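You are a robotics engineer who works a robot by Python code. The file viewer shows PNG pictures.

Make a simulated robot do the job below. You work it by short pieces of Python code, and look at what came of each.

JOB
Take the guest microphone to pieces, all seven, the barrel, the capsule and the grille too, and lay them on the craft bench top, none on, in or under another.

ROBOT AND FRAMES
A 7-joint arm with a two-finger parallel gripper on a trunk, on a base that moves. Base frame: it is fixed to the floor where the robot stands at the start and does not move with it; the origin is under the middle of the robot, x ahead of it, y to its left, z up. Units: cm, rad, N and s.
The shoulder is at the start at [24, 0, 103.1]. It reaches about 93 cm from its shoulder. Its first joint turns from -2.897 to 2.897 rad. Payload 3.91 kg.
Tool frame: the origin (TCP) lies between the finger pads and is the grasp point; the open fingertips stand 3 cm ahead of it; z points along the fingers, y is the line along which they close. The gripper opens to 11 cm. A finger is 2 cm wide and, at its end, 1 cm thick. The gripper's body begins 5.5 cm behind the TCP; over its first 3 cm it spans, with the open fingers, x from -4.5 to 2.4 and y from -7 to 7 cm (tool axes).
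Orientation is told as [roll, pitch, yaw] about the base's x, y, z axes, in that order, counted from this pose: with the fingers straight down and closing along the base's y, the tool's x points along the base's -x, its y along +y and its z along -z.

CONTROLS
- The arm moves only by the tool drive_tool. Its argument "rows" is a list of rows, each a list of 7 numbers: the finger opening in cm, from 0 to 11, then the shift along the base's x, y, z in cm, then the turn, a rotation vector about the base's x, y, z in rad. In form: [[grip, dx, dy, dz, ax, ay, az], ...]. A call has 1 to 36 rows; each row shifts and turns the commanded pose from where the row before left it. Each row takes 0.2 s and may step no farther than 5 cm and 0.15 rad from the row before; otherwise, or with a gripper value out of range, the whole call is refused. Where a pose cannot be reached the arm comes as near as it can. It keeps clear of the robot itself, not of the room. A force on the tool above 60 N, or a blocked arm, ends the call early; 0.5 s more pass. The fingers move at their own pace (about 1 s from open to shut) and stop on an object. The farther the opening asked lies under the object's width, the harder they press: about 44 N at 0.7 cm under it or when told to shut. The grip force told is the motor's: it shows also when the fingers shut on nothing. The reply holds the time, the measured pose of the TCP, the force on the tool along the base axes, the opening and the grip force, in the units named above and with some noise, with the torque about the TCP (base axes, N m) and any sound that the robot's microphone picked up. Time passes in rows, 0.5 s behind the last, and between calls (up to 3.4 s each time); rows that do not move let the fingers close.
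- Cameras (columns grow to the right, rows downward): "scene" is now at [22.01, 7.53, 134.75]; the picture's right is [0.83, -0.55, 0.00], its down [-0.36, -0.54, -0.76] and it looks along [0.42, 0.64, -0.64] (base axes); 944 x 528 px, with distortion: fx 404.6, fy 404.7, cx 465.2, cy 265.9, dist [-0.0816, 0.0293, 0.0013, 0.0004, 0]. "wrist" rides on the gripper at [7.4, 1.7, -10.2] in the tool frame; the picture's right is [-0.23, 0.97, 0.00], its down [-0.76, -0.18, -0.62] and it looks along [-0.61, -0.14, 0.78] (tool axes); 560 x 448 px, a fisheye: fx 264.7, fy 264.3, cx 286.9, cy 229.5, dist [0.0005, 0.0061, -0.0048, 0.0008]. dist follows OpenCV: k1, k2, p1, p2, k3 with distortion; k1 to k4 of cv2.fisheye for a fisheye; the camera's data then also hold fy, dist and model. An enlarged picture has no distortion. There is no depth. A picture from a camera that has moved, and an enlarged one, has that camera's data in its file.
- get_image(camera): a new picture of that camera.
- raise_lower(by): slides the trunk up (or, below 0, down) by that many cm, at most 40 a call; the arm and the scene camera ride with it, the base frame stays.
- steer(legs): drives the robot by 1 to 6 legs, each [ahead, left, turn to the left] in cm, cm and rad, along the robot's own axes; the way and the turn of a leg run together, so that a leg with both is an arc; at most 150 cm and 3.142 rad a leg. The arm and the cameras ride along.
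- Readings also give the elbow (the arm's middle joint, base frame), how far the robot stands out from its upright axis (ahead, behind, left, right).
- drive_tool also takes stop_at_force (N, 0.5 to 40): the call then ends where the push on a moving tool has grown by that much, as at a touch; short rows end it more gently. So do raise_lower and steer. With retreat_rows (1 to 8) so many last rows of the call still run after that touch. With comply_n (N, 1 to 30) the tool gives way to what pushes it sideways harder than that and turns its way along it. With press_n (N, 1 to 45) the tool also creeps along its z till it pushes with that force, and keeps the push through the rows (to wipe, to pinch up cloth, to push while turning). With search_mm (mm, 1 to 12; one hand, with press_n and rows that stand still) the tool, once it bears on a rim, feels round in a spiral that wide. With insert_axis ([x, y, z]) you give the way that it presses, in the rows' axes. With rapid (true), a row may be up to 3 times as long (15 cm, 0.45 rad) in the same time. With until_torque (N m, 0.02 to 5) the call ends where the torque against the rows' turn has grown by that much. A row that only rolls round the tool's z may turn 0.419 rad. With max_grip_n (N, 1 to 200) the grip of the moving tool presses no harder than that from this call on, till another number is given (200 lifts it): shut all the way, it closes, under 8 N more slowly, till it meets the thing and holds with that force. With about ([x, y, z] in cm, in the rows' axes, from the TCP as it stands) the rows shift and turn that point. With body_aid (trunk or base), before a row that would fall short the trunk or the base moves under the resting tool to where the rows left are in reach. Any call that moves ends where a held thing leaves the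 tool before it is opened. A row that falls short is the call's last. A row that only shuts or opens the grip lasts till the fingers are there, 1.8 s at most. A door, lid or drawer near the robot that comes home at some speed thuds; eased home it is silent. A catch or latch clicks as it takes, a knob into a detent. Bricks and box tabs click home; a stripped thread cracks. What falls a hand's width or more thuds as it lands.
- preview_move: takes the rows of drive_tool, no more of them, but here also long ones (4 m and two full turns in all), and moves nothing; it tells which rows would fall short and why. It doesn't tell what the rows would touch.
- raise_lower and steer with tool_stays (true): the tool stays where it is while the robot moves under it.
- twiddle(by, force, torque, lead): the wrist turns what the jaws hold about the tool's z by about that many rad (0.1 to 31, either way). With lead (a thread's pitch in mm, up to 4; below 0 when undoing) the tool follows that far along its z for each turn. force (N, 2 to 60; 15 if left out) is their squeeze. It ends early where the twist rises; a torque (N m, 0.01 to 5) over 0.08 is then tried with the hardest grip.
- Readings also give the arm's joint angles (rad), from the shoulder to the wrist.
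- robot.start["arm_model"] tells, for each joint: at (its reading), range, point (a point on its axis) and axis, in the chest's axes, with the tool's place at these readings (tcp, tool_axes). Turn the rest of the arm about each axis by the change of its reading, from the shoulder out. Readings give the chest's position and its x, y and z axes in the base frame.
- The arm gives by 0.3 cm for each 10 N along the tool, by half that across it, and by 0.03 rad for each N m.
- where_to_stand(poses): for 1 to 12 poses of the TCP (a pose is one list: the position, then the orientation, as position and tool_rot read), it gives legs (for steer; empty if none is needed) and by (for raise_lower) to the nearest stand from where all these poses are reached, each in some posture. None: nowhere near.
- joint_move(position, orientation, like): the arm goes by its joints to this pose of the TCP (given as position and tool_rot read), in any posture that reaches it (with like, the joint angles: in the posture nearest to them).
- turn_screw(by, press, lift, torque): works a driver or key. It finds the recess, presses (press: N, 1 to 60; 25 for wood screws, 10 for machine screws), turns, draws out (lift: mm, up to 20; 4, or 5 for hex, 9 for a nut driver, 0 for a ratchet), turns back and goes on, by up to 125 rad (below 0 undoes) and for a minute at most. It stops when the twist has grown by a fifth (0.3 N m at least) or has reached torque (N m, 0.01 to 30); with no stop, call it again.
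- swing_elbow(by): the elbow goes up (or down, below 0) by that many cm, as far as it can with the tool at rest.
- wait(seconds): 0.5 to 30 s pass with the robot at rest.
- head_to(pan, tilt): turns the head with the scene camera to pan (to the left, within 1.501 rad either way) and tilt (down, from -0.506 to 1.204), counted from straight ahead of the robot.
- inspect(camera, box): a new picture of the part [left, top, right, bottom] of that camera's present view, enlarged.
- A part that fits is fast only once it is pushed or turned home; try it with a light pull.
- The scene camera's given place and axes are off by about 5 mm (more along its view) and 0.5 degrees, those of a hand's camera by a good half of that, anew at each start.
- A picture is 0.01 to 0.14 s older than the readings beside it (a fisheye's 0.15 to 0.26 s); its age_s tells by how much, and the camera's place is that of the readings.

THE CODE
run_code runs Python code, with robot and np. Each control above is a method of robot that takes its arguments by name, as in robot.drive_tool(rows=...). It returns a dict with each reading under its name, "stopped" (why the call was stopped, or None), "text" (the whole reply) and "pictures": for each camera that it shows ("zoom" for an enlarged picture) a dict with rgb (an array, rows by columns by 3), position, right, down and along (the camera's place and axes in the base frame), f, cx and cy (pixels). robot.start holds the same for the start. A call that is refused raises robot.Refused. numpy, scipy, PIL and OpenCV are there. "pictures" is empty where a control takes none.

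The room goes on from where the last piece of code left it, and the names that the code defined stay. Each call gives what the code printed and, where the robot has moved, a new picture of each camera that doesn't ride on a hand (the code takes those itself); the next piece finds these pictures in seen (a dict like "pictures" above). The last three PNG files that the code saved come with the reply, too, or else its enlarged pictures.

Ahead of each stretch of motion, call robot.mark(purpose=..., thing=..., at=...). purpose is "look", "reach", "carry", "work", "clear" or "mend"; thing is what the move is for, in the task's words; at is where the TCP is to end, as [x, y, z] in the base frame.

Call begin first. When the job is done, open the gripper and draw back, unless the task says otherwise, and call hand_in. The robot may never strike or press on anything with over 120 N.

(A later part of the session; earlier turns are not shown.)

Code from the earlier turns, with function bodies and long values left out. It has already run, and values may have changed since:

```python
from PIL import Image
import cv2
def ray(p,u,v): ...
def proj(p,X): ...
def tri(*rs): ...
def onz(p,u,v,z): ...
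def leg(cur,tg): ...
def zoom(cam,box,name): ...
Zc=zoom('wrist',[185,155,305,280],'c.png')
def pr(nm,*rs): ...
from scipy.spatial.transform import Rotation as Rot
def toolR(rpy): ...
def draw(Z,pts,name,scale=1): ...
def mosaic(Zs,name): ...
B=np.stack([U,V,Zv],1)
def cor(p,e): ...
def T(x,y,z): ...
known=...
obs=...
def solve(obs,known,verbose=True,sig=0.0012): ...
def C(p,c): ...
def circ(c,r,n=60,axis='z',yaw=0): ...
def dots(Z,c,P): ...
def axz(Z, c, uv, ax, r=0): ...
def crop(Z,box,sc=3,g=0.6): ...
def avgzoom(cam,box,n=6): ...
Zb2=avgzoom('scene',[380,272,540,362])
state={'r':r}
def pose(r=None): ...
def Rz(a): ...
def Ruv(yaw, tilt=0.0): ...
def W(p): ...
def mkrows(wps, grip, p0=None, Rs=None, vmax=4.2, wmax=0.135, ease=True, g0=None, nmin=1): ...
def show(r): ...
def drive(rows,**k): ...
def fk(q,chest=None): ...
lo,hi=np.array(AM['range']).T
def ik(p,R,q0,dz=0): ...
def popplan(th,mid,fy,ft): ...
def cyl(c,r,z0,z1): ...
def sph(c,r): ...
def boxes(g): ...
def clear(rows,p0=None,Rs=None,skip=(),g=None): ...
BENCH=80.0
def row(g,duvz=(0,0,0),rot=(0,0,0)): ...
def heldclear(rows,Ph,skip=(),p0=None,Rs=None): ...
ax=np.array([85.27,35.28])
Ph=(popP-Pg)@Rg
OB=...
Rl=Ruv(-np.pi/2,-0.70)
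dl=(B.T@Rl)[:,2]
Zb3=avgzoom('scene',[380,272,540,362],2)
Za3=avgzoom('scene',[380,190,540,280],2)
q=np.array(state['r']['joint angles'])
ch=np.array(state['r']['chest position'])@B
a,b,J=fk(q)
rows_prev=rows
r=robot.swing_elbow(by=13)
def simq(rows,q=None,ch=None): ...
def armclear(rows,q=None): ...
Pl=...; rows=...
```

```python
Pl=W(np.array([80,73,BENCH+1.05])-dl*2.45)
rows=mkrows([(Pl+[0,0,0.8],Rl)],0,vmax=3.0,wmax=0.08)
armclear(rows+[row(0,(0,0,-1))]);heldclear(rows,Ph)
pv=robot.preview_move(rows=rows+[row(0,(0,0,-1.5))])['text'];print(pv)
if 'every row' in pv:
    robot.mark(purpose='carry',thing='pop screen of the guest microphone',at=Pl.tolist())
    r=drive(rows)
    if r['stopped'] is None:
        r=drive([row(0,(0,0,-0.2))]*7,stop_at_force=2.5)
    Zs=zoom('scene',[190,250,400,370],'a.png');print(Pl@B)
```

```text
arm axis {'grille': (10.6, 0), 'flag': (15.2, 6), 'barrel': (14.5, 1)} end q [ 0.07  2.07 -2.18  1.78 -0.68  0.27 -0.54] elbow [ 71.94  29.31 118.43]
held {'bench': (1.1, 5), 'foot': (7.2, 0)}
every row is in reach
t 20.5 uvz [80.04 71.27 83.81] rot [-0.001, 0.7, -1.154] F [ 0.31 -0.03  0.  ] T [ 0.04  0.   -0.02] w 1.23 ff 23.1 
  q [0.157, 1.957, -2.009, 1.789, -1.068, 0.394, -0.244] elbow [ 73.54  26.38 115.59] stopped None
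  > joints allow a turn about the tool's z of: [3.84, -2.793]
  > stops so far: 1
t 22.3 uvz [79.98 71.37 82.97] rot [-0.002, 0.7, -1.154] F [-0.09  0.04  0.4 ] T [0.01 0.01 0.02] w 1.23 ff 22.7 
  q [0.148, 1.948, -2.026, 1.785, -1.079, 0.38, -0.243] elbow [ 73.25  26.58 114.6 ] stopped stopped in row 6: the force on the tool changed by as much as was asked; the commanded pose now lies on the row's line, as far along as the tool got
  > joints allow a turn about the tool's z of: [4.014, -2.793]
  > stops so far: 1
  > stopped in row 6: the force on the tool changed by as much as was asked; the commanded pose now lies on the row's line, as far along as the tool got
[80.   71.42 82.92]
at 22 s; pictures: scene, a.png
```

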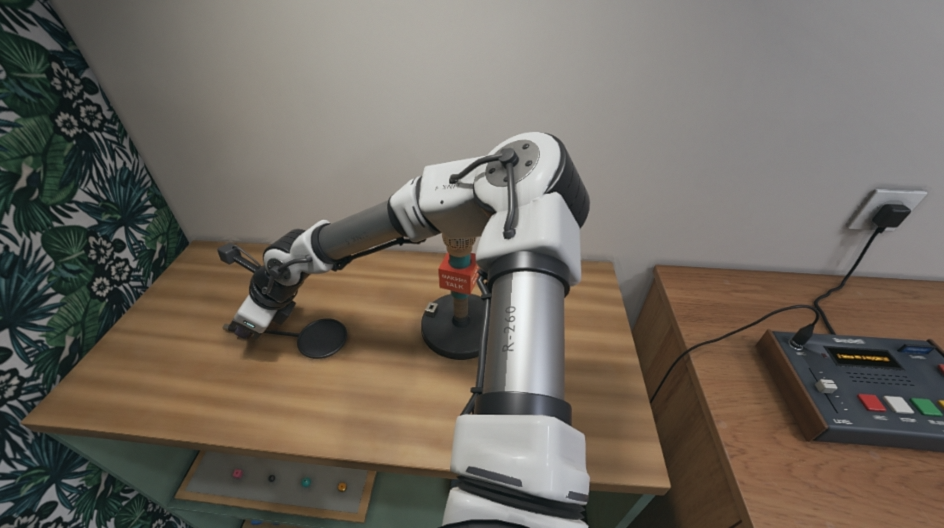

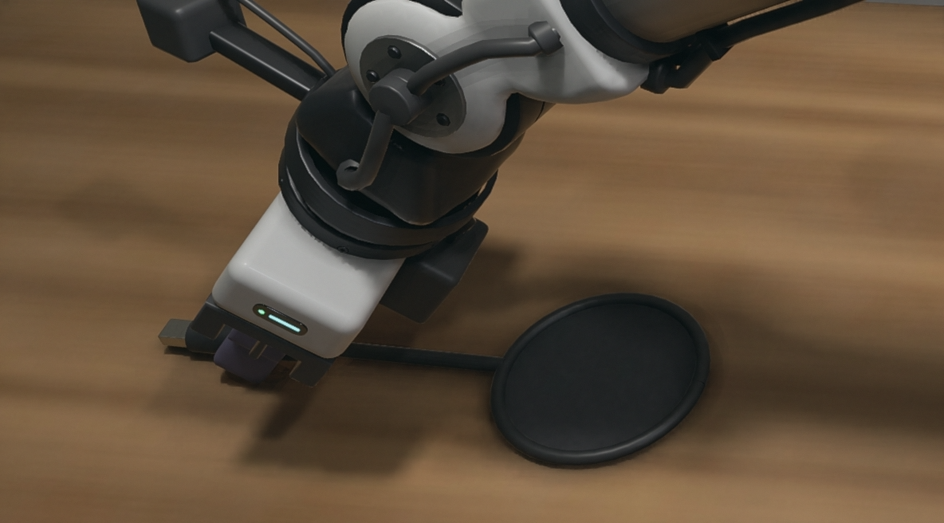

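```python
p,R=pose()
OB['poplaid']=np.vstack([circ([80,73-14.8,80.4],4.25,30),circ([80,73-14.8,80.4],2,10),np.linspace([80,62,80.4],[80,77,80.7],20)@B.T])
Rt=Ruv(-np.pi/2)
Pab=W([ax[0],ax[1],107.8])
rows=[row(3.0)]+mkrows([(p+W([0,-0.5,6]),Ruv(-np.pi/2,-0.6)),(W([82.5,55,103.5]),Ruv(-np.pi/2,-0.25)),(W([84.8,40,109.0]),Ruv(-np.pi/2,-0.03)),(Pab,Rt)],lambda s:3.0+4.5*min(1,max(0,(s-0.2)*2)))
print(len(rows));clear(rows);armclear(rows)
pv=robot.preview_move(rows=rows+[row(7.5,(0,0,-3.2))]*2)['text'];print(pv)
```

```text
15
{'bench': (0.0, 'f1', 0), 'grille': (2.8, 'f2', 14), 'barrel': (7.1, 'f1', 14), 'poplaid': (1.5, 'f1', 1)}
arm axis {'grille': (8.8, 0), 'flag': (13.2, 0), 'barrel': (12.4, 0)} end q [ 0.84  2.14 -1.38  1.69 -0.98  1.66 -0.64] elbow [ 61.7    8.27 123.14]
every row is in reach
at 22 s; pictures: scene
```

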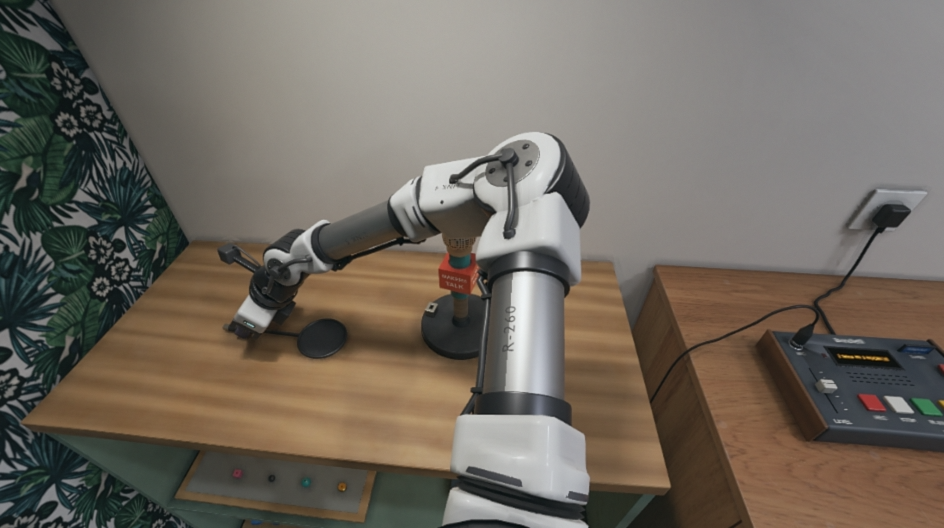

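```python
robot.mark(purpose='clear',thing='pop screen of the guest microphone',at=(p+W([0,-0.5,6])).tolist())
r=drive(rows[:1])
robot.mark(purpose='reach',thing='grille of the guest microphone',at=W([ax[0],ax[1],101.3]).tolist())
r=drive(rows[1:])
Zw7=avgzoom('wrist',[200,100,380,280],2)
Image.fromarray(dots(Zw7,'w',np.vstack([circ([ax[0],ax[1],82],7,60),sph([ax[0],ax[1],101.1],2.5)]))).save('a.png')
Za4=zoom('scene',[380,190,540,280],'b.png')
```

```text
t 23.0 uvz [79.98 71.37 82.97] rot [-0.002, 0.7, -1.154] F [-0.75 -0.21 -0.2 ] T [-0.02  0.03  0.  ] w 3.04 ff 0.0 
  q [0.148, 1.948, -2.026, 1.785, -1.079, 0.38, -0.243] elbow [ 73.25  26.58 114.6 ] stopped None
  > mean force: [0.04, -0.01, 0.3]
  > joints allow a turn about the tool's z of: [4.014, -2.793]
  > stops so far: 1
t 26.2 uvz [ 85.35  35.25 107.69] rot [0.003, 0.0, -1.148] F [ 0.04  0.09 -0.3 ] T [-0.03 -0.01  0.02] w 7.44 ff 0.1 
  q [0.792, 1.962, -1.239, 1.695, -1.127, 1.824, -0.548] elbow [ 64.56   7.43 117.61] stopped None
  > joints allow a turn about the tool's z of: [3.665, -2.443]
  > stops so far: 1
at 26 s; pictures: scene, a.png, b.png
```

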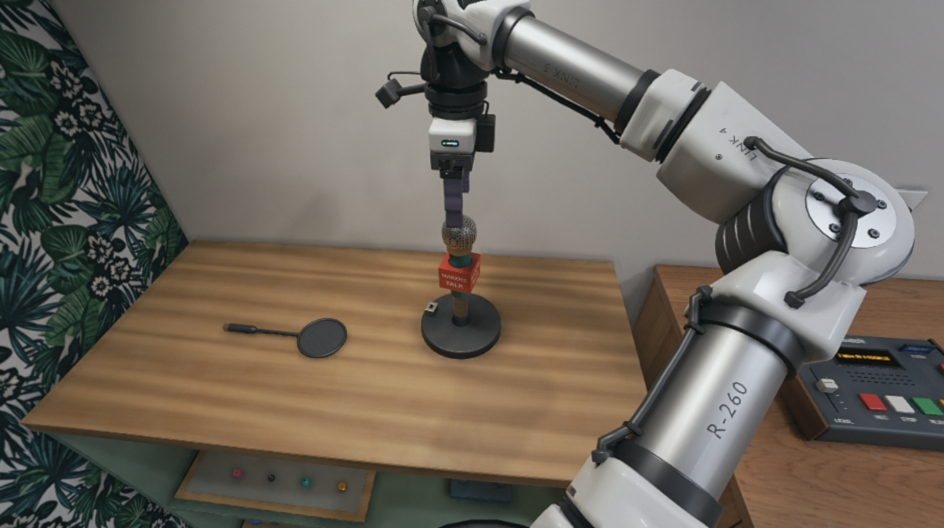

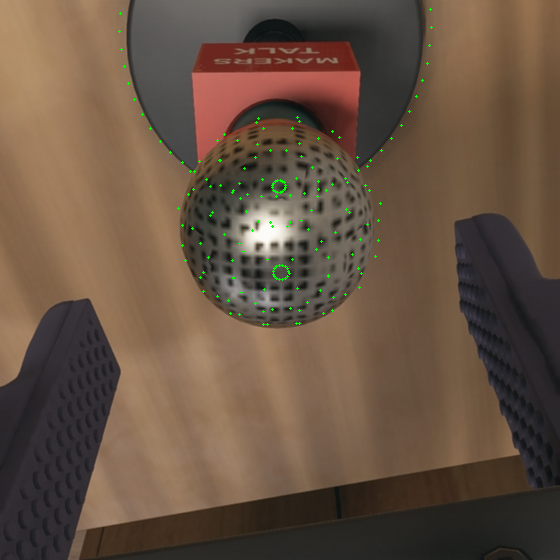

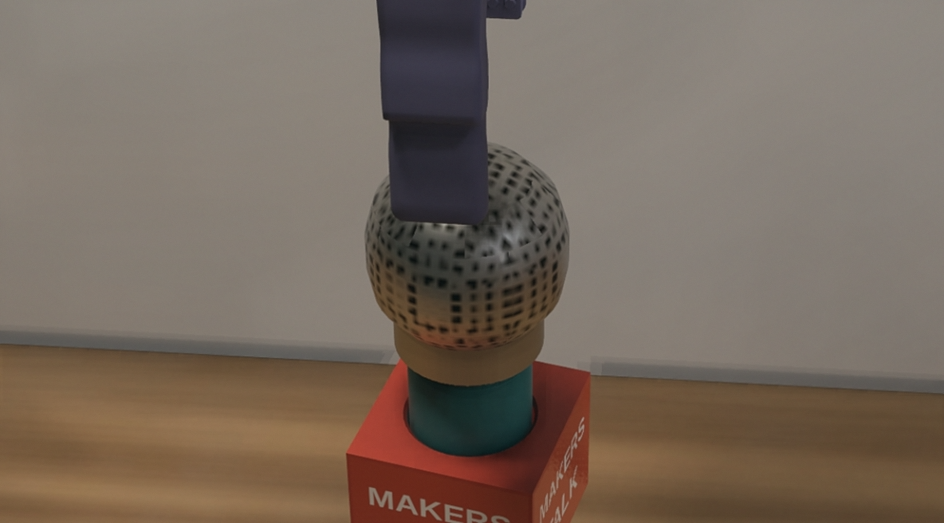

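```python
obs['grille'].append(('w',Zw7,(276.5,223.5)))
obs['ftfl'].append(('w',Zw7,(192,72)));obs['fbfl'].append(('w',Zw7,(201,43)))
obs['ftbl']=[('w',Zw7,(360,70)),('w',Zc,(311,381))]
obs['fbbl']=[('w',Zw7,(350,41)),('w',Zc,(321,323))]
E,pts=solve(obs,known)
print('flag centre',(pts['ftfl']+pts['ftbr'])/2@B,(pts['ftfr']+pts['ftbl'])/2@B)
```

```text
cost 25.71978793831832 s [-0.44 -0.71 -0.09] [ 0.26  0.33 -1.49] w [ 0.37 -0.28 -0.43] [-0.1   0.07 -0.1 ]
grille [ 85.17  35.15 100.64] [0.06, 0.04, 0.17, 0.04]
ftfl [83.29 38.06 95.22] [0.04, 0.12, 0.12, 0.08]
ftfr [82.3  33.22 95.14] [0.02, 0.03, 0.05]
ftbr [87.32 32.19 95.04] [0.01, 0.01]
fbfl [83.21 38.06 91.32] [0.04, 0.14, 0.2, 0.04, 0.06]
fbfr [82.27 33.17 91.19] [0.14, 0.04, 0.1]
pop [ 86.3   40.41 100.65] [0.08, 0.02, 0.08]
stfl [85.44 41.38 83.46] [0.02, 0.02, 0.01]
stfr [85.12 39.88 83.49] [0.08, 0.04, 0.01]
sbfl [85.45 41.37 81.87] [0.04, 0.04, 0.0]
bfl [59.43 99.06 79.63] [0.13, 0.08]
bbl [102.59  99.26  80.62] [0.09, 0.05]
bfr [61.11  4.89 79.79] [0.03, 0.02]
rec [ 73.01 -24.2   85.09] [0.21, 0.04, 0.03, 0.07]
play [ 73.25 -31.23  85.09] [0.14, 0.13, 0.06]
stbr [87.04 39.4  83.45] [0.0, 0.01]
stbl [87.38 40.95 83.47] [0.0, 0.01]
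ftbl [88.07 37.02 95.33] [0.03, 0.05]
fbbl [88.13 36.93 91.06] [0.04, 0.07]
[0.08, 0.18, 0.09, 0.05, 0.08, 0.1, 0.14]
flag centre [85.31 35.13 95.13] [85.19 35.12 95.24]
at 26 s; pictures: none, as the robot has not moved
```

```python
ax=np.array([85.22,35.17])
Pgr=W([ax[0],ax[1],102.0])
robot.mark(purpose='reach',thing='grille of the guest microphone',at=Pgr.tolist())
r=drive(mkrows([(Pgr,Rt)],6.5,vmax=2.5)+[row(0)],max_grip_n=25)
```

```text
t 28.7 uvz [ 85.31  35.32 102.1 ] rot [0.003, -0.002, -1.148] F [ 0.06 -0.36  0.2 ] T [-0.04 -0.02  0.03] w 4.83 ff 15.3 
  q [0.815, 1.892, -1.309, 1.794, -1.197, 1.742, -0.518] elbow [ 64.95   6.01 115.07] stopped None
  > joints allow a turn about the tool's z of: [3.665, -2.443]
  > stops so far: 1
at 29 s; pictures: scene
```

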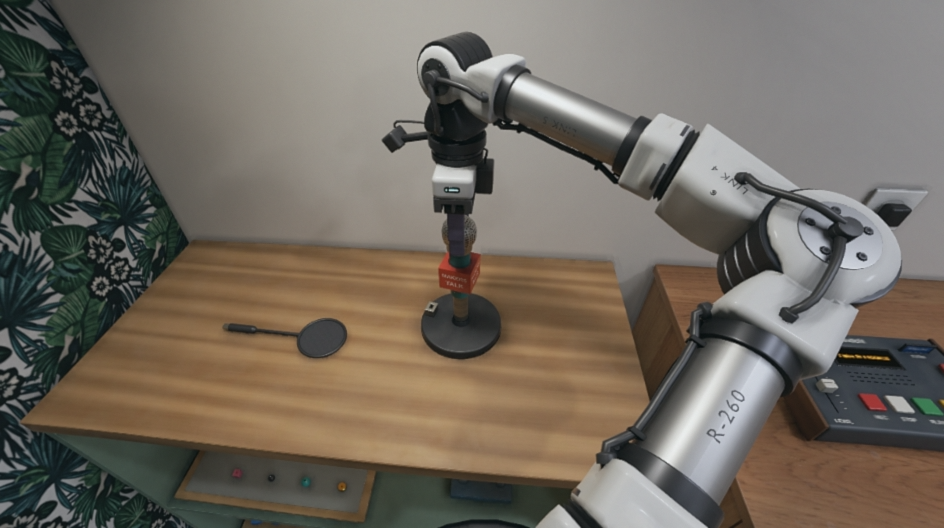

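```python
Za5=avgzoom('scene',[380,215,540,305],2)
robot.mark(purpose='work',thing='grille of the guest microphone',at=(Pgr+[0,0,1.5]).tolist())
r=drive([row(0,(0,0,0.1))]*6+[row(0,(0,0,0.25))]*4,stop_at_force=8)
Za6=avgzoom('scene',[380,215,540,305],2)
Image.fromarray(np.hstack([Za5['rgb'][:,250:700],Za6['rgb'][:,250:700]])).save('a.png')
Zb6=zoom('scene',[380,272,540,362],'b.png')
```

```text
t 30.3 uvz [ 85.34  35.33 102.1 ] rot [0.001, -0.002, -1.148] F [-0.78 -0.53  0.1 ] T [ 0.03  0.03 -0.01] w 4.79 ff 26.3 
  q [0.813, 1.892, -1.309, 1.791, -1.196, 1.744, -0.52] elbow [ 64.76   6.3  115.16] stopped stopped in row 6: the force on the tool changed by as much as was asked; the commanded pose now lies on the row's line, as far along as the tool got
  > joints allow a turn about the tool's z of: [3.665, -2.443]
  > stops so far: 1
  > stopped in row 6: the force on the tool changed by as much as was asked; the commanded pose now lies on the row's line, as far along as the tool got
at 30 s; pictures: scene, a.png, b.png
```

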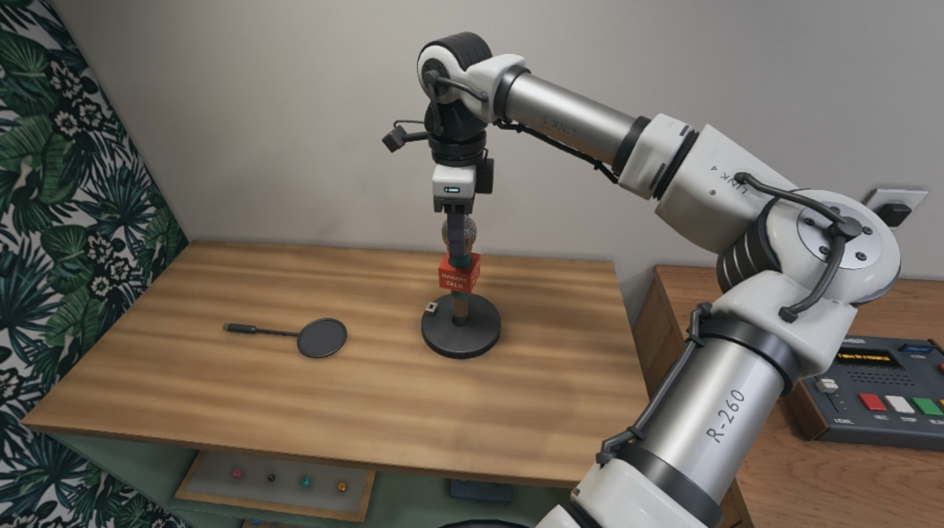

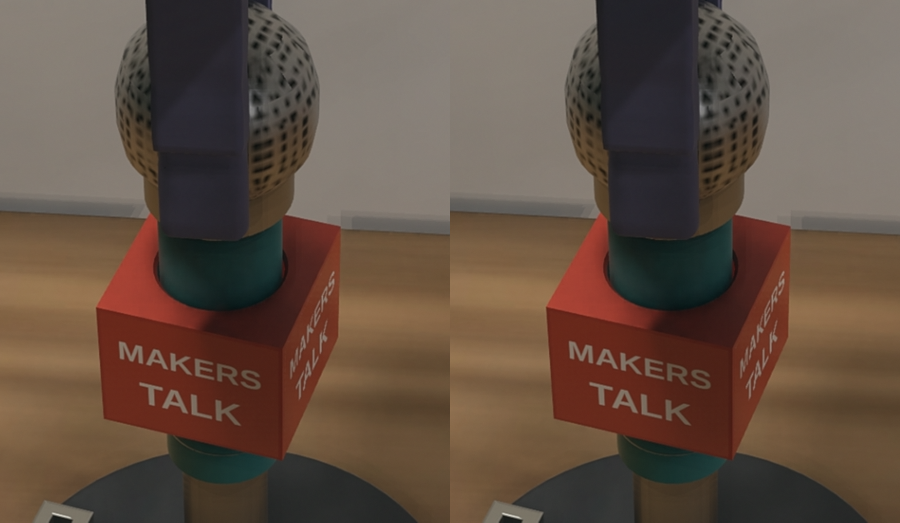

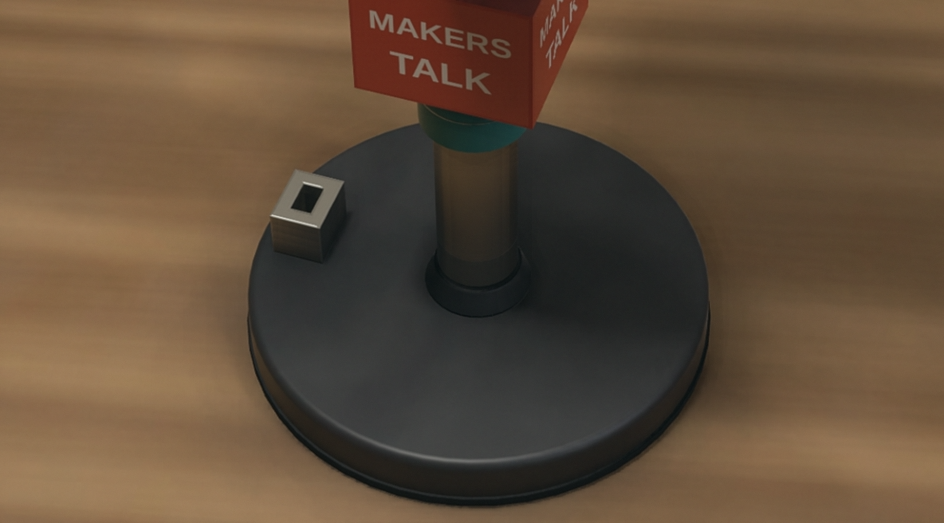

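```python
robot.mark(purpose='work',thing='grille of the guest microphone',at=Pgr.tolist())
r=drive([row(0,(0,0,0.002),(0,0,0.05))]*2+[row(0,(0,0,0.004),(0,0,0.1))]*6,until_torque=0.45)
Za7=avgzoom('scene',[380,215,540,305],2)
Image.fromarray(np.hstack([Za6['rgb'][:,250:700],Za7['rgb'][:,250:700]])).save('a.png')
Zb7=zoom('scene',[380,272,540,362],'b.png')
Zw8=zoom('wrist',[200,130,380,310],'c.png')
```

```text
t 33.1 uvz [ 85.35  35.35 102.12] rot [-0.002, -0.001, -0.452] F [ 0.61 -0.6   0.9 ] T [ 0.02 -0.03  0.  ] w 4.78 ff 25.4 
  q [0.805, 1.864, -1.288, 1.791, -1.218, 1.772, -1.204] elbow [ 65.43   6.4  114.28] stopped None
  > joints allow a turn about the tool's z of: [4.363, -1.745]
  > stops so far: 1
at 33 s; pictures: scene, a.png, b.png, c.png
```

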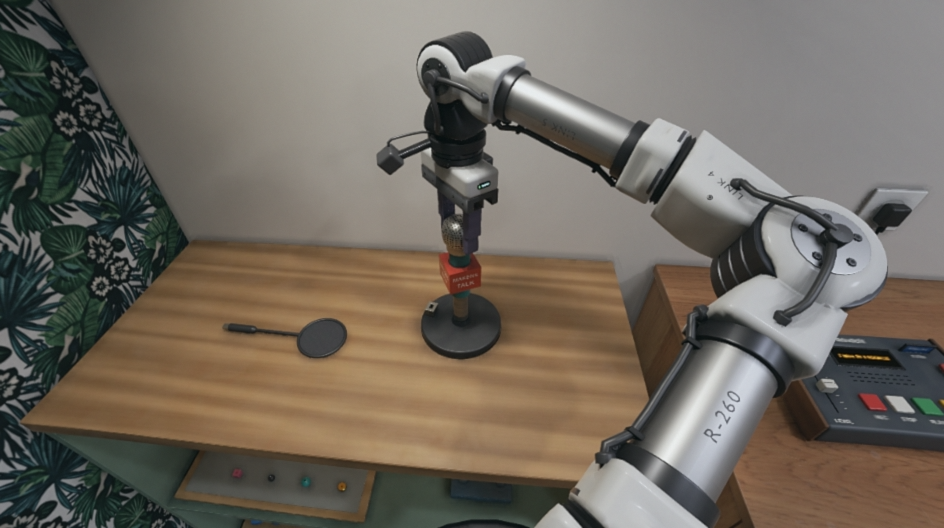

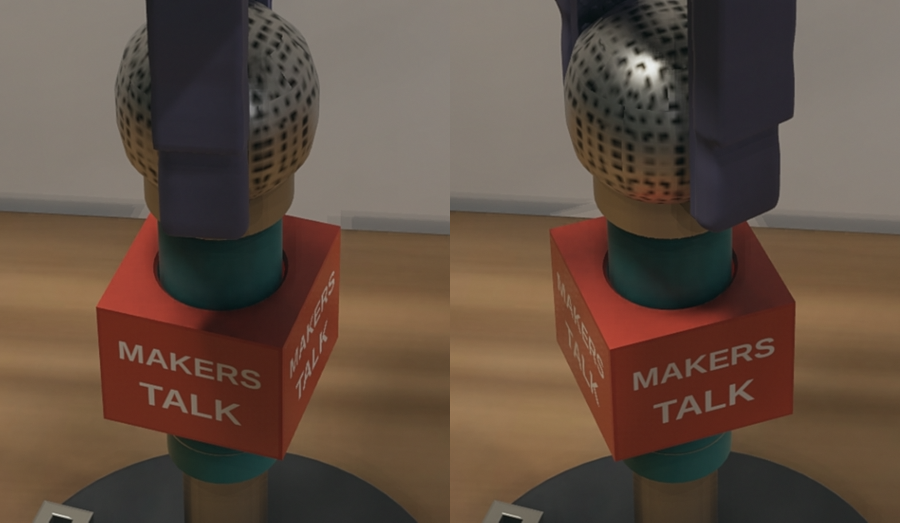

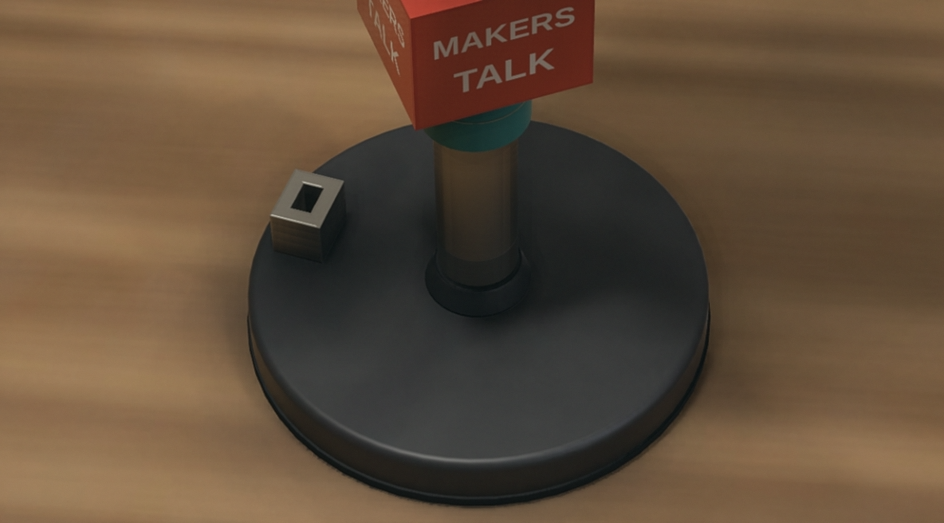

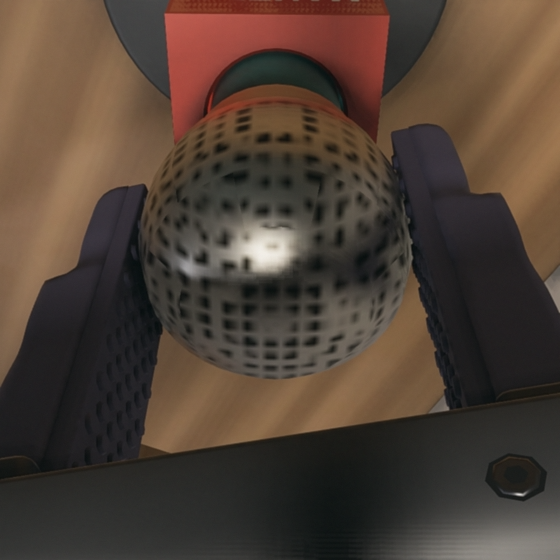

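```python
Zb8=avgzoom('scene',[380,272,540,362],8)
def edge(Z,x0,x1,y0,y1,f):
    im=Z['rgb'][y0:y1,x0:x1].astype(float).mean(1);s=f(im);g=np.abs(np.gradient(cv2.GaussianBlur(s[:,None],(1,7),1.2)[:,0]));k=g.argmax();w=g[max(0,k-3):k+4];return y0+(np.arange(len(g))[max(0,k-3):k+4]*w).sum()/w.sum()
for nm,Zx in (('start',Zb2),('before',Zb6),('after',Zb7),('after avg',Zb8)):
    e1=edge(Zx,468,486,138,170,lambda im:im[:,0]-im[:,1]);e2=edge(Zx,460,500,492,520,lambda im:im[:,0]);e3=edge(Zx,468,486,275,300,lambda im:im.sum(1))
    print(nm,round(e1,2),round(e2,2),round(e3,2),round(e2-e1,2),round(e3-e1,2))
Image.fromarray(np.hstack([crop(Zb2,(400,80,560,340),3),crop(Zb8,(400,76,560,336),3)])).save('a.png')
```

```text
start 155.88 509.96 292.76 354.08 136.88
before 151.97 507.07 288.61 355.1 136.64
after 151.19 506.98 285.13 355.79 133.94
after avg 151.19 506.98 285.12 355.79 133.93
at 33 s; pictures: a.png
```

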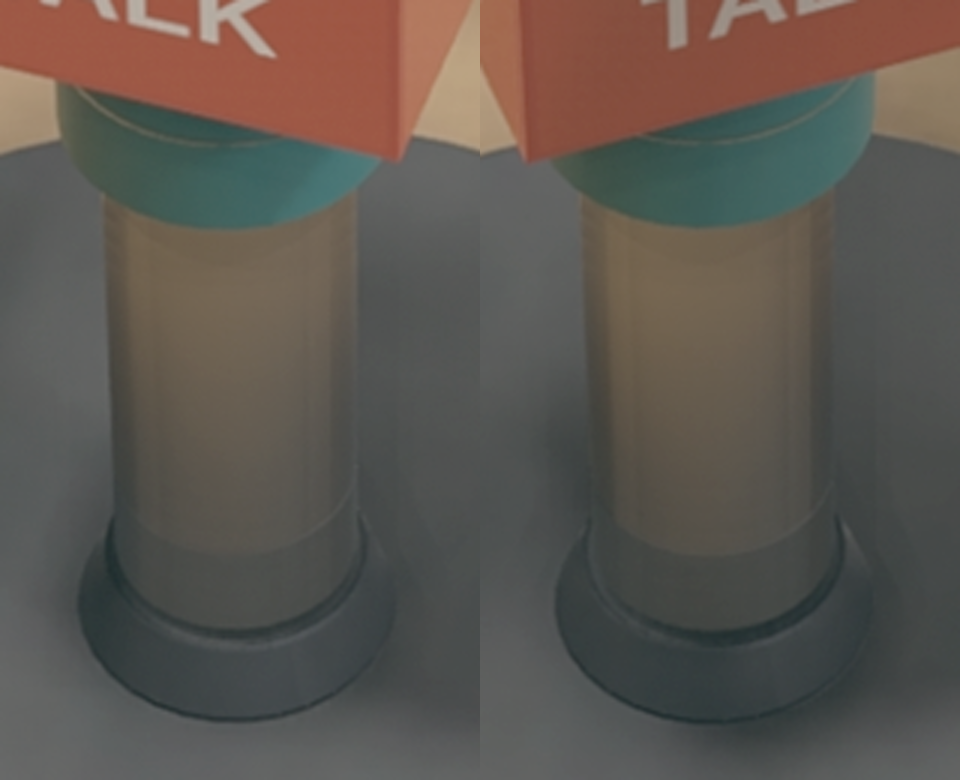

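```python
robot.mark(purpose='work',thing='grille of the guest microphone',at=(Pgr+[0,0,1.5]).tolist())
r=drive([row(0,(0,0,0.12))]*8,stop_at_force=15)
Za8=avgzoom('scene',[380,215,540,305],2)
Image.fromarray(np.hstack([Za7['rgb'][:,250:700],Za8['rgb'][:,250:700]])).save('a.png')
Zb9=zoom('scene',[380,272,540,362],'b.png')
```

```text
t 34.9 uvz [ 85.31  35.33 102.12] rot [0.0, -0.004, -0.454] F [ 1.21  0.01 -2.  ] T [-0.03 -0.06  0.03] w 4.78 ff 25.6 
  q [0.806, 1.864, -1.286, 1.794, -1.218, 1.77, -1.203] elbow [ 65.43   6.4  114.28] stopped stopped in row 6: the force on the tool changed by as much as was asked; the commanded pose now lies on the row's line, as far along as the tool got
  > joints allow a turn about the tool's z of: [4.363, -1.745]
  > stops so far: 1
  > stopped in row 6: the force on the tool changed by as much as was asked; the commanded pose now lies on the row's line, as far along as the tool got
at 35 s; pictures: scene, a.png, b.png
```

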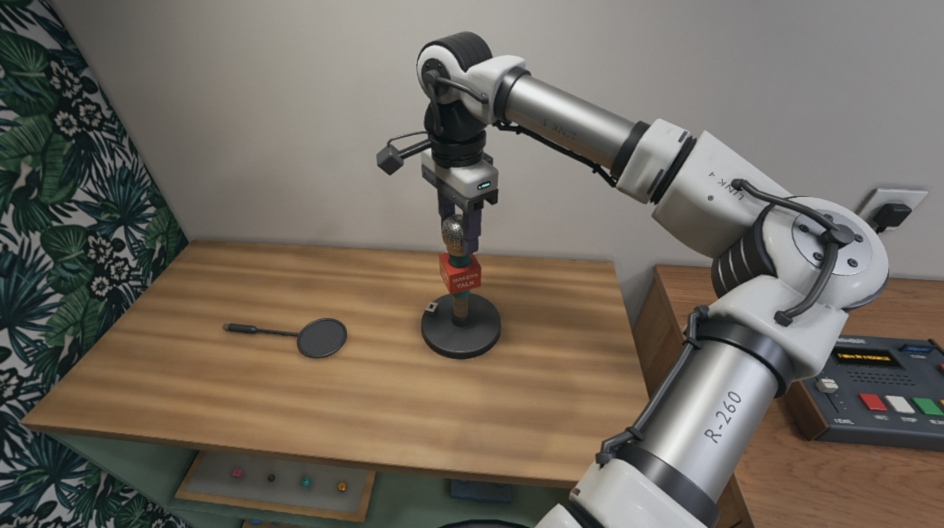

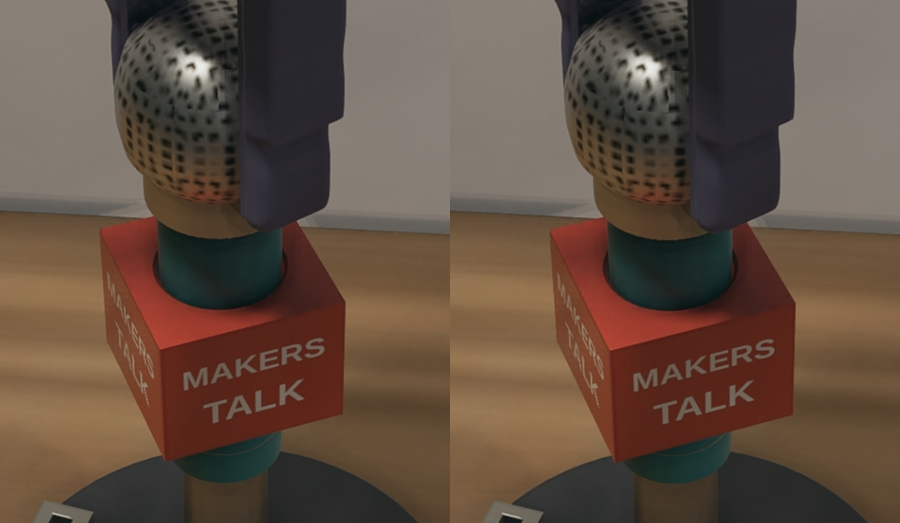

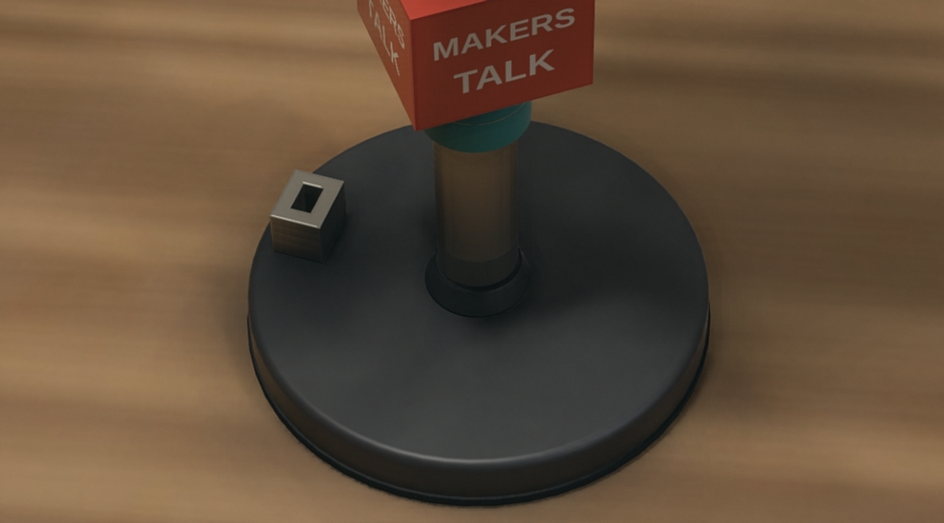

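```python
robot.mark(purpose='work',thing='grille of the guest microphone',at=(Pgr+[0,0,1.0]).tolist())
Fp=2
for i,dz in enumerate([0.42,0.14,0.14,0.14]):
    r=drive([row(0,(0,0,dz/2))]*2,max_grip_n=38)
    F=-r['contact_force'][2]
    if 'heard' in r['text'] or r['stopped'] or F<Fp+1.5 or F>27: break
    Fp=F
Za9=avgzoom('scene',[380,215,540,305],2)
Image.fromarray(np.hstack([Za8['rgb'][:,250:700],Za9['rgb'][:,250:700]])).save('a.png')
Zb10=zoom('scene',[380,272,540,362],'b.png')
```

```text
t 35.6 uvz [ 85.32  35.33 102.13] rot [0.0, -0.002, -0.454] F [  0.35   0.28 -10.3 ] T [ 0.03 -0.03  0.03] w 4.77 ff 35.4 
  q [0.806, 1.864, -1.285, 1.794, -1.216, 1.772, -1.203] elbow [ 65.41   6.35 114.23] stopped None
  > joints allow a turn about the tool's z of: [4.363, -1.745]
  > stops so far: 1
t 36.3 uvz [ 85.36  35.12 102.09] rot [-0.006, 0.002, -0.454] F [ -0.95  -0.89 -15.4 ] T [-0.02 -0.04 -0.03] w 4.77 ff 34.5 
  q [0.803, 1.866, -1.286, 1.785, -1.213, 1.775, -1.206] elbow [ 65.59   6.39 114.22] stopped None
  > joints allow a turn about the tool's z of: [4.363, -1.745]
  > stops so far: 1
t 37.0 uvz [ 85.35  35.12 102.1 ] rot [-0.006, 0.002, -0.454] F [ -0.79  -0.3  -18.2 ] T [ 0.    0.   -0.03] w 4.77 ff 35.1 
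  q [0.803, 1.866, -1.286, 1.787, -1.213, 1.775, -1.206] elbow [ 65.59   6.39 114.22] stopped None
  > joints allow a turn about the tool's z of: [4.363, -1.745]
  > stops so far: 1
t 37.5 uvz [ 85.4   35.06 102.22] rot [-0.004, 0.001, -0.454] F [ -0.35  -0.28 -18.2 ] T [ 0.01 -0.04  0.  ] w 4.77 ff 35.4 
  q [0.803, 1.866, -1.286, 1.785, -1.213, 1.777, -1.206] elbow [ 65.36   6.06 114.56] stopped None
  > joints allow a turn about the tool's z of: [4.363, -1.745]
  > stops so far: 1
at 38 s; pictures: scene, a.png, b.png
```

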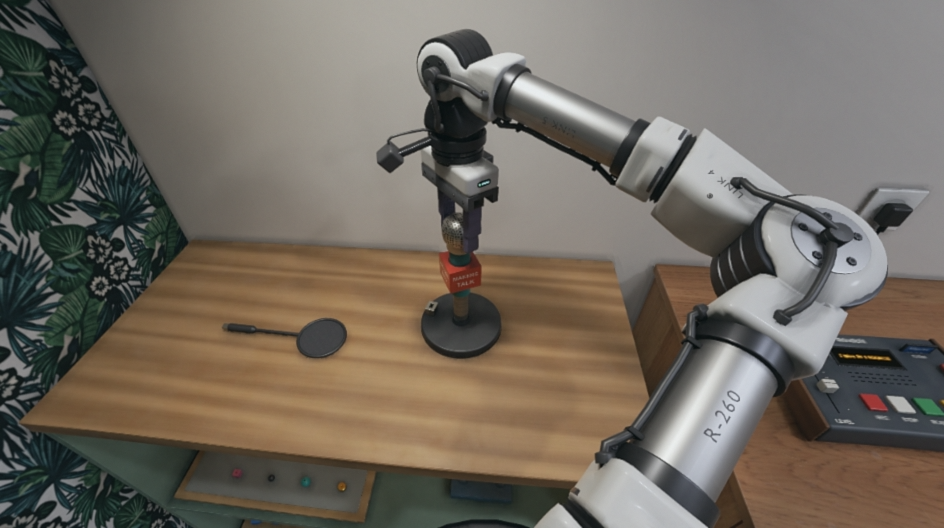

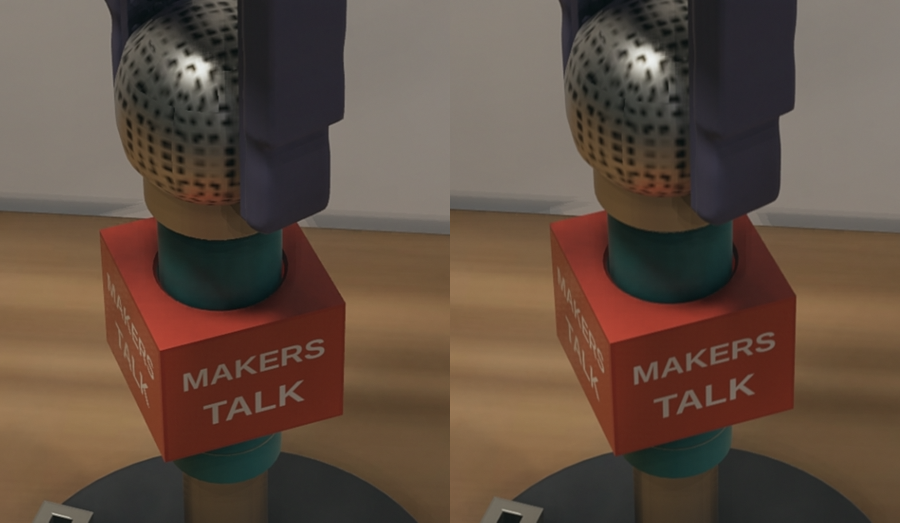

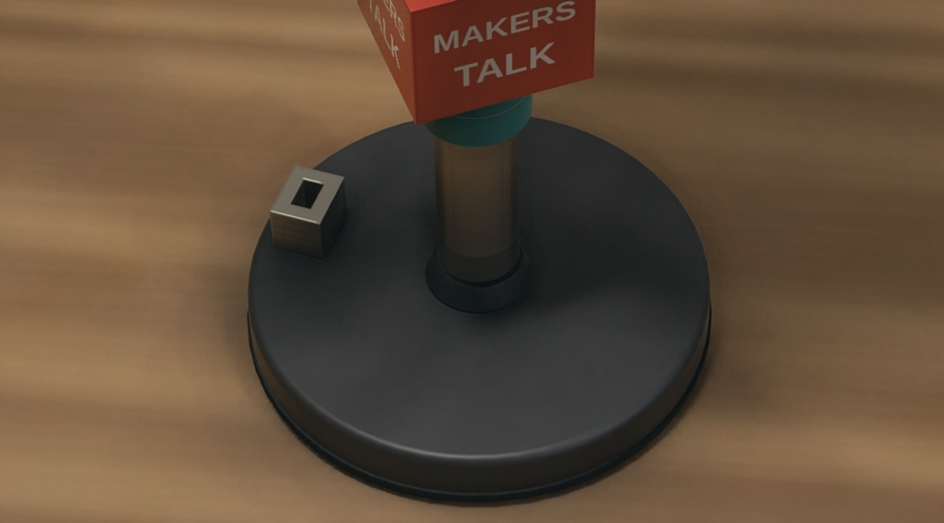

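```python
def quiet(rows,**k):
    r=robot.drive_tool(rows=rows,**k);state['r']=r
    ex=[l for l in r['text'].split('\n') if l.startswith(('heard','the ')) or 'slid' in l or 'slip' in l]
    print('yaw',r['tool_rot'][2],'z',r['position'][2],'F',np.array(r['contact_force'])@B,'Tz',r['ft_torque'][2],'w',r['gripper_width'],'ff',r['finger_force'],r['stopped'] and r['stopped'][:70],ex)
    return r
robot.mark(purpose='mend',thing='barrel of the guest microphone, turned back home',at=Pgr.tolist())
r=quiet([row(0,(0,0,-0.2))]*4)
r=quiet([row(0,(0,0,-0.004),(0,0,-0.09))]*6,max_grip_n=8,until_torque=0.15)
for i in range(14):
    r=quiet([row(0,(0,0,0),(0,0,-0.025))])
    if r['ft_torque'][2]>0.13 or 'heard' in r['text']: break
Za10=avgzoom('scene',[380,215,540,305],2)
Image.fromarray(np.hstack([Za5['rgb'][:,250:700],Za10['rgb'][:,250:700]])).save('a.png')
Zw9=zoom('wrist',[200,130,380,310],'c.png')
```

```text
yaw -0.451 z 102.09 F [ 1.48  0.87 -3.4 ] Tz 0.0 w 4.77 ff 35.3 None []
yaw -0.802 z 102.08 F [ 0.63 -1.05 -0.1 ] Tz -0.16 w 4.82 ff 10.7 stopped in row 5: the torque grew by the amount asked; the commanded p []
yaw -0.813 z 102.08 F [ 1.51 -0.78 -0.7 ] Tz 0.21 w 4.82 ff 10.8 None []
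at 40 s; pictures: scene, a.png, c.png
```

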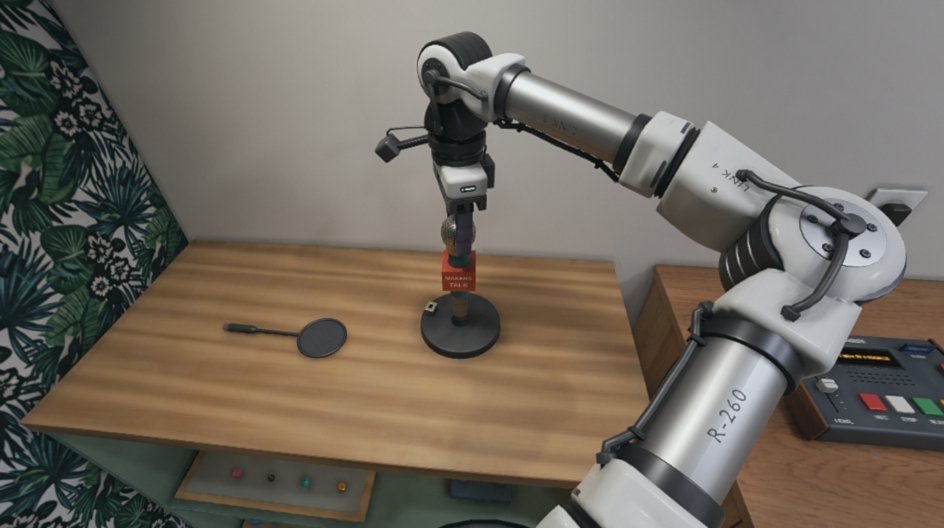

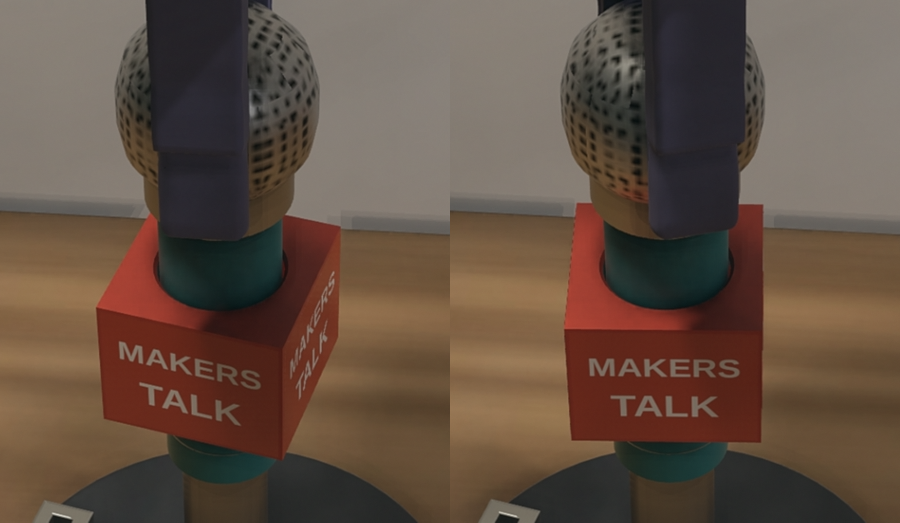

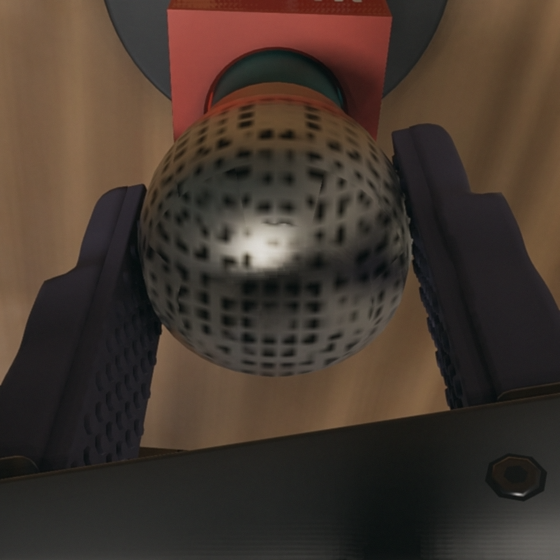

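```python
def flagang(Z):
    # angle of the flag's top front edge in the tool frame, from the wrist view
    im=Z['rgb'].astype(float);red=im[...,0]-im[...,1];xs=[];ys=[]
    for x in range(200,360,4):
        s=cv2.GaussianBlur(im[0:110,x-2:x+2,2].mean(1)[:,None],(1,5),1)[:,0];ok=red[0:110,x]>25
        g=np.gradient(s)*np.roll(ok,-2)*np.roll(ok,2);g[:4]=0;k=g.argmax();w=np.clip(g[k-2:k+3],0,None)
        if w.sum()>0: xs.append(x);ys.append((np.arange(k-2,k+3)*w).sum()/w.sum())
    xs=np.array(xs);ys=np.array(ys);m=np.abs(ys-np.median(ys))<12;c=np.polyfit(xs[m],ys[m],1);return round(float(c[0]),4),round(float(np.polyval(c,280)),1)
def wz(): return robot.inspect(camera='wrist',box=[200,110,380,290])['pictures']['zoom']
Zr=wz();print(flagang(Zr))
def ballshift(Z):
    a=cv2.cvtColor(Zr['rgb'],cv2.COLOR_RGB2GRAY).astype(np.float32);b=cv2.cvtColor(Z['rgb'],cv2.COLOR_RGB2GRAY).astype(np.float32)
    hp=lambda x:cv2.GaussianBlur(x,(0,0),1.5)/(cv2.GaussianBlur(x,(0,0),9)+3)
    m=cv2.matchTemplate(hp(b)[170:260,190:370],hp(a)[180:250,235:325],cv2.TM_CCOEFF_NORMED);k=np.unravel_index(m.argmax(),m.shape);return int(k[1]-45),int(k[0]-10),round(float(m.max()),2)
for i in range(8):
    r=quiet([row(0,(0,0,-0.001),(0,0,-0.04))])
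    Zx=wz();print('   flag',flagang(Zx),'ball',ballshift(Zx))
    if r['ft_torque'][2]>0.42 or 'heard' in r['text'] or abs(ballshift(Zx)[0])>4: break
Image.fromarray(np.hstack([Zr['rgb'],Zx['rgb']])).save('a.png')
```

```text
(0.0172, 62.9)
yaw -0.85 z 102.12 F [3.47 0.42 1.6 ] Tz 0.2 w 4.82 ff 10.3 None []
   flag (-0.0026, 62.1) ball (0, 0, 1.0)
yaw -0.887 z 102.11 F [ 1.78 -2.88  3.3 ] Tz 0.26 w 4.82 ff 10.6 None []
   flag (0.0189, 64.2) ball (0, 1, 0.99)
yaw -0.932 z 102.11 F [ 3.99 -0.14  1.9 ] Tz 0.26 w 4.82 ff 10.9 None []
   flag (0.0237, 65.0) ball (-1, 2, 0.99)
yaw -0.969 z 102.11 F [ 2.15 -0.09  1.1 ] Tz 0.27 w 4.82 ff 10.8 None []
   flag (0.0188, 65.3) ball (-1, 2, 0.99)
yaw -1.005 z 102.11 F [3.09 1.03 1.3 ] Tz 0.26 w 4.82 ff 10.7 None []
   flag (0.0139, 86.2) ball (-1, 2, 0.98)
yaw -1.043 z 102.11 F [ 0.85 -0.05  1.  ] Tz 0.27 w 4.83 ff 10.7 None []
   flag (0.0134, 86.1) ball (-1, 2, 0.98)
yaw -1.086 z 102.11 F [ 0.96 -0.54  0.6 ] Tz 0.24 w 4.83 ff 11.0 None []
   flag (0.0083, 86.0) ball (-2, 2, 0.98)
yaw -1.124 z 102.11 F [ 0.81 -0.14 -0.1 ] Tz 0.28 w 4.83 ff 10.9 None []
   flag (0.0079, 86.0) ball (-2, 2, 0.98)
at 45 s; pictures: scene, a.png
```

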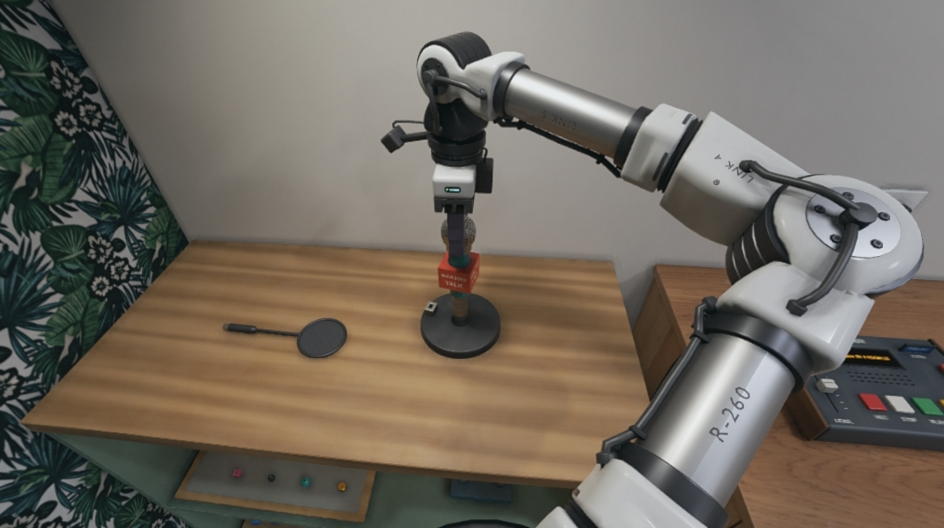

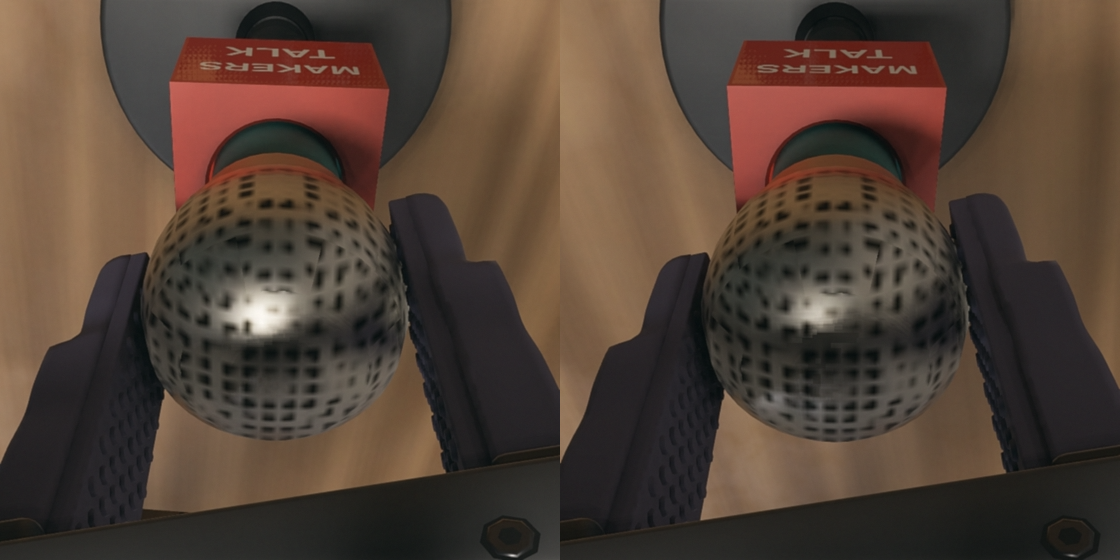

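```python
Zp0=avgzoom('scene',[380,215,540,305],4)
robot.mark(purpose='work',thing='grille of the guest microphone',at=(Pgr-[0,0,0.2]).tolist())
r=quiet([row(0,(0,0,0),(0,0,0.008))]+[row(0,(0,0,-0.13))]*3,max_grip_n=35)
Zp1=avgzoom('scene',[380,215,540,305],4)
def marks(Z):
    a=edge(Z,425,440,215,250,lambda im:im[:,0]-im[:,1]);b=edge(Z,455,480,295,322,lambda im:im[:,0]-im[:,1]);c=edge(Z,462,480,470,500,lambda im:im[:,0]-im[:,1]);return np.array([a,b,c])
print(marks(Zp0),marks(Zp1))
Image.fromarray(np.hstack([crop(Zp0,(340,140,600,510),2,0.8),crop(Zp1,(340,140,600,510),2,0.8)])).save('a.png')
Zx=wz();Image.fromarray(Zx['rgb']).save('b.png')
```

```text
yaw -1.128 z 102.1 F [0.89 0.04 9.1 ] Tz 0.31 w 4.78 ff 33.1 None []
[236.05 308.64 481.69] [236.86 309.75 482.24]
at 46 s; pictures: scene, a.png, b.png
```

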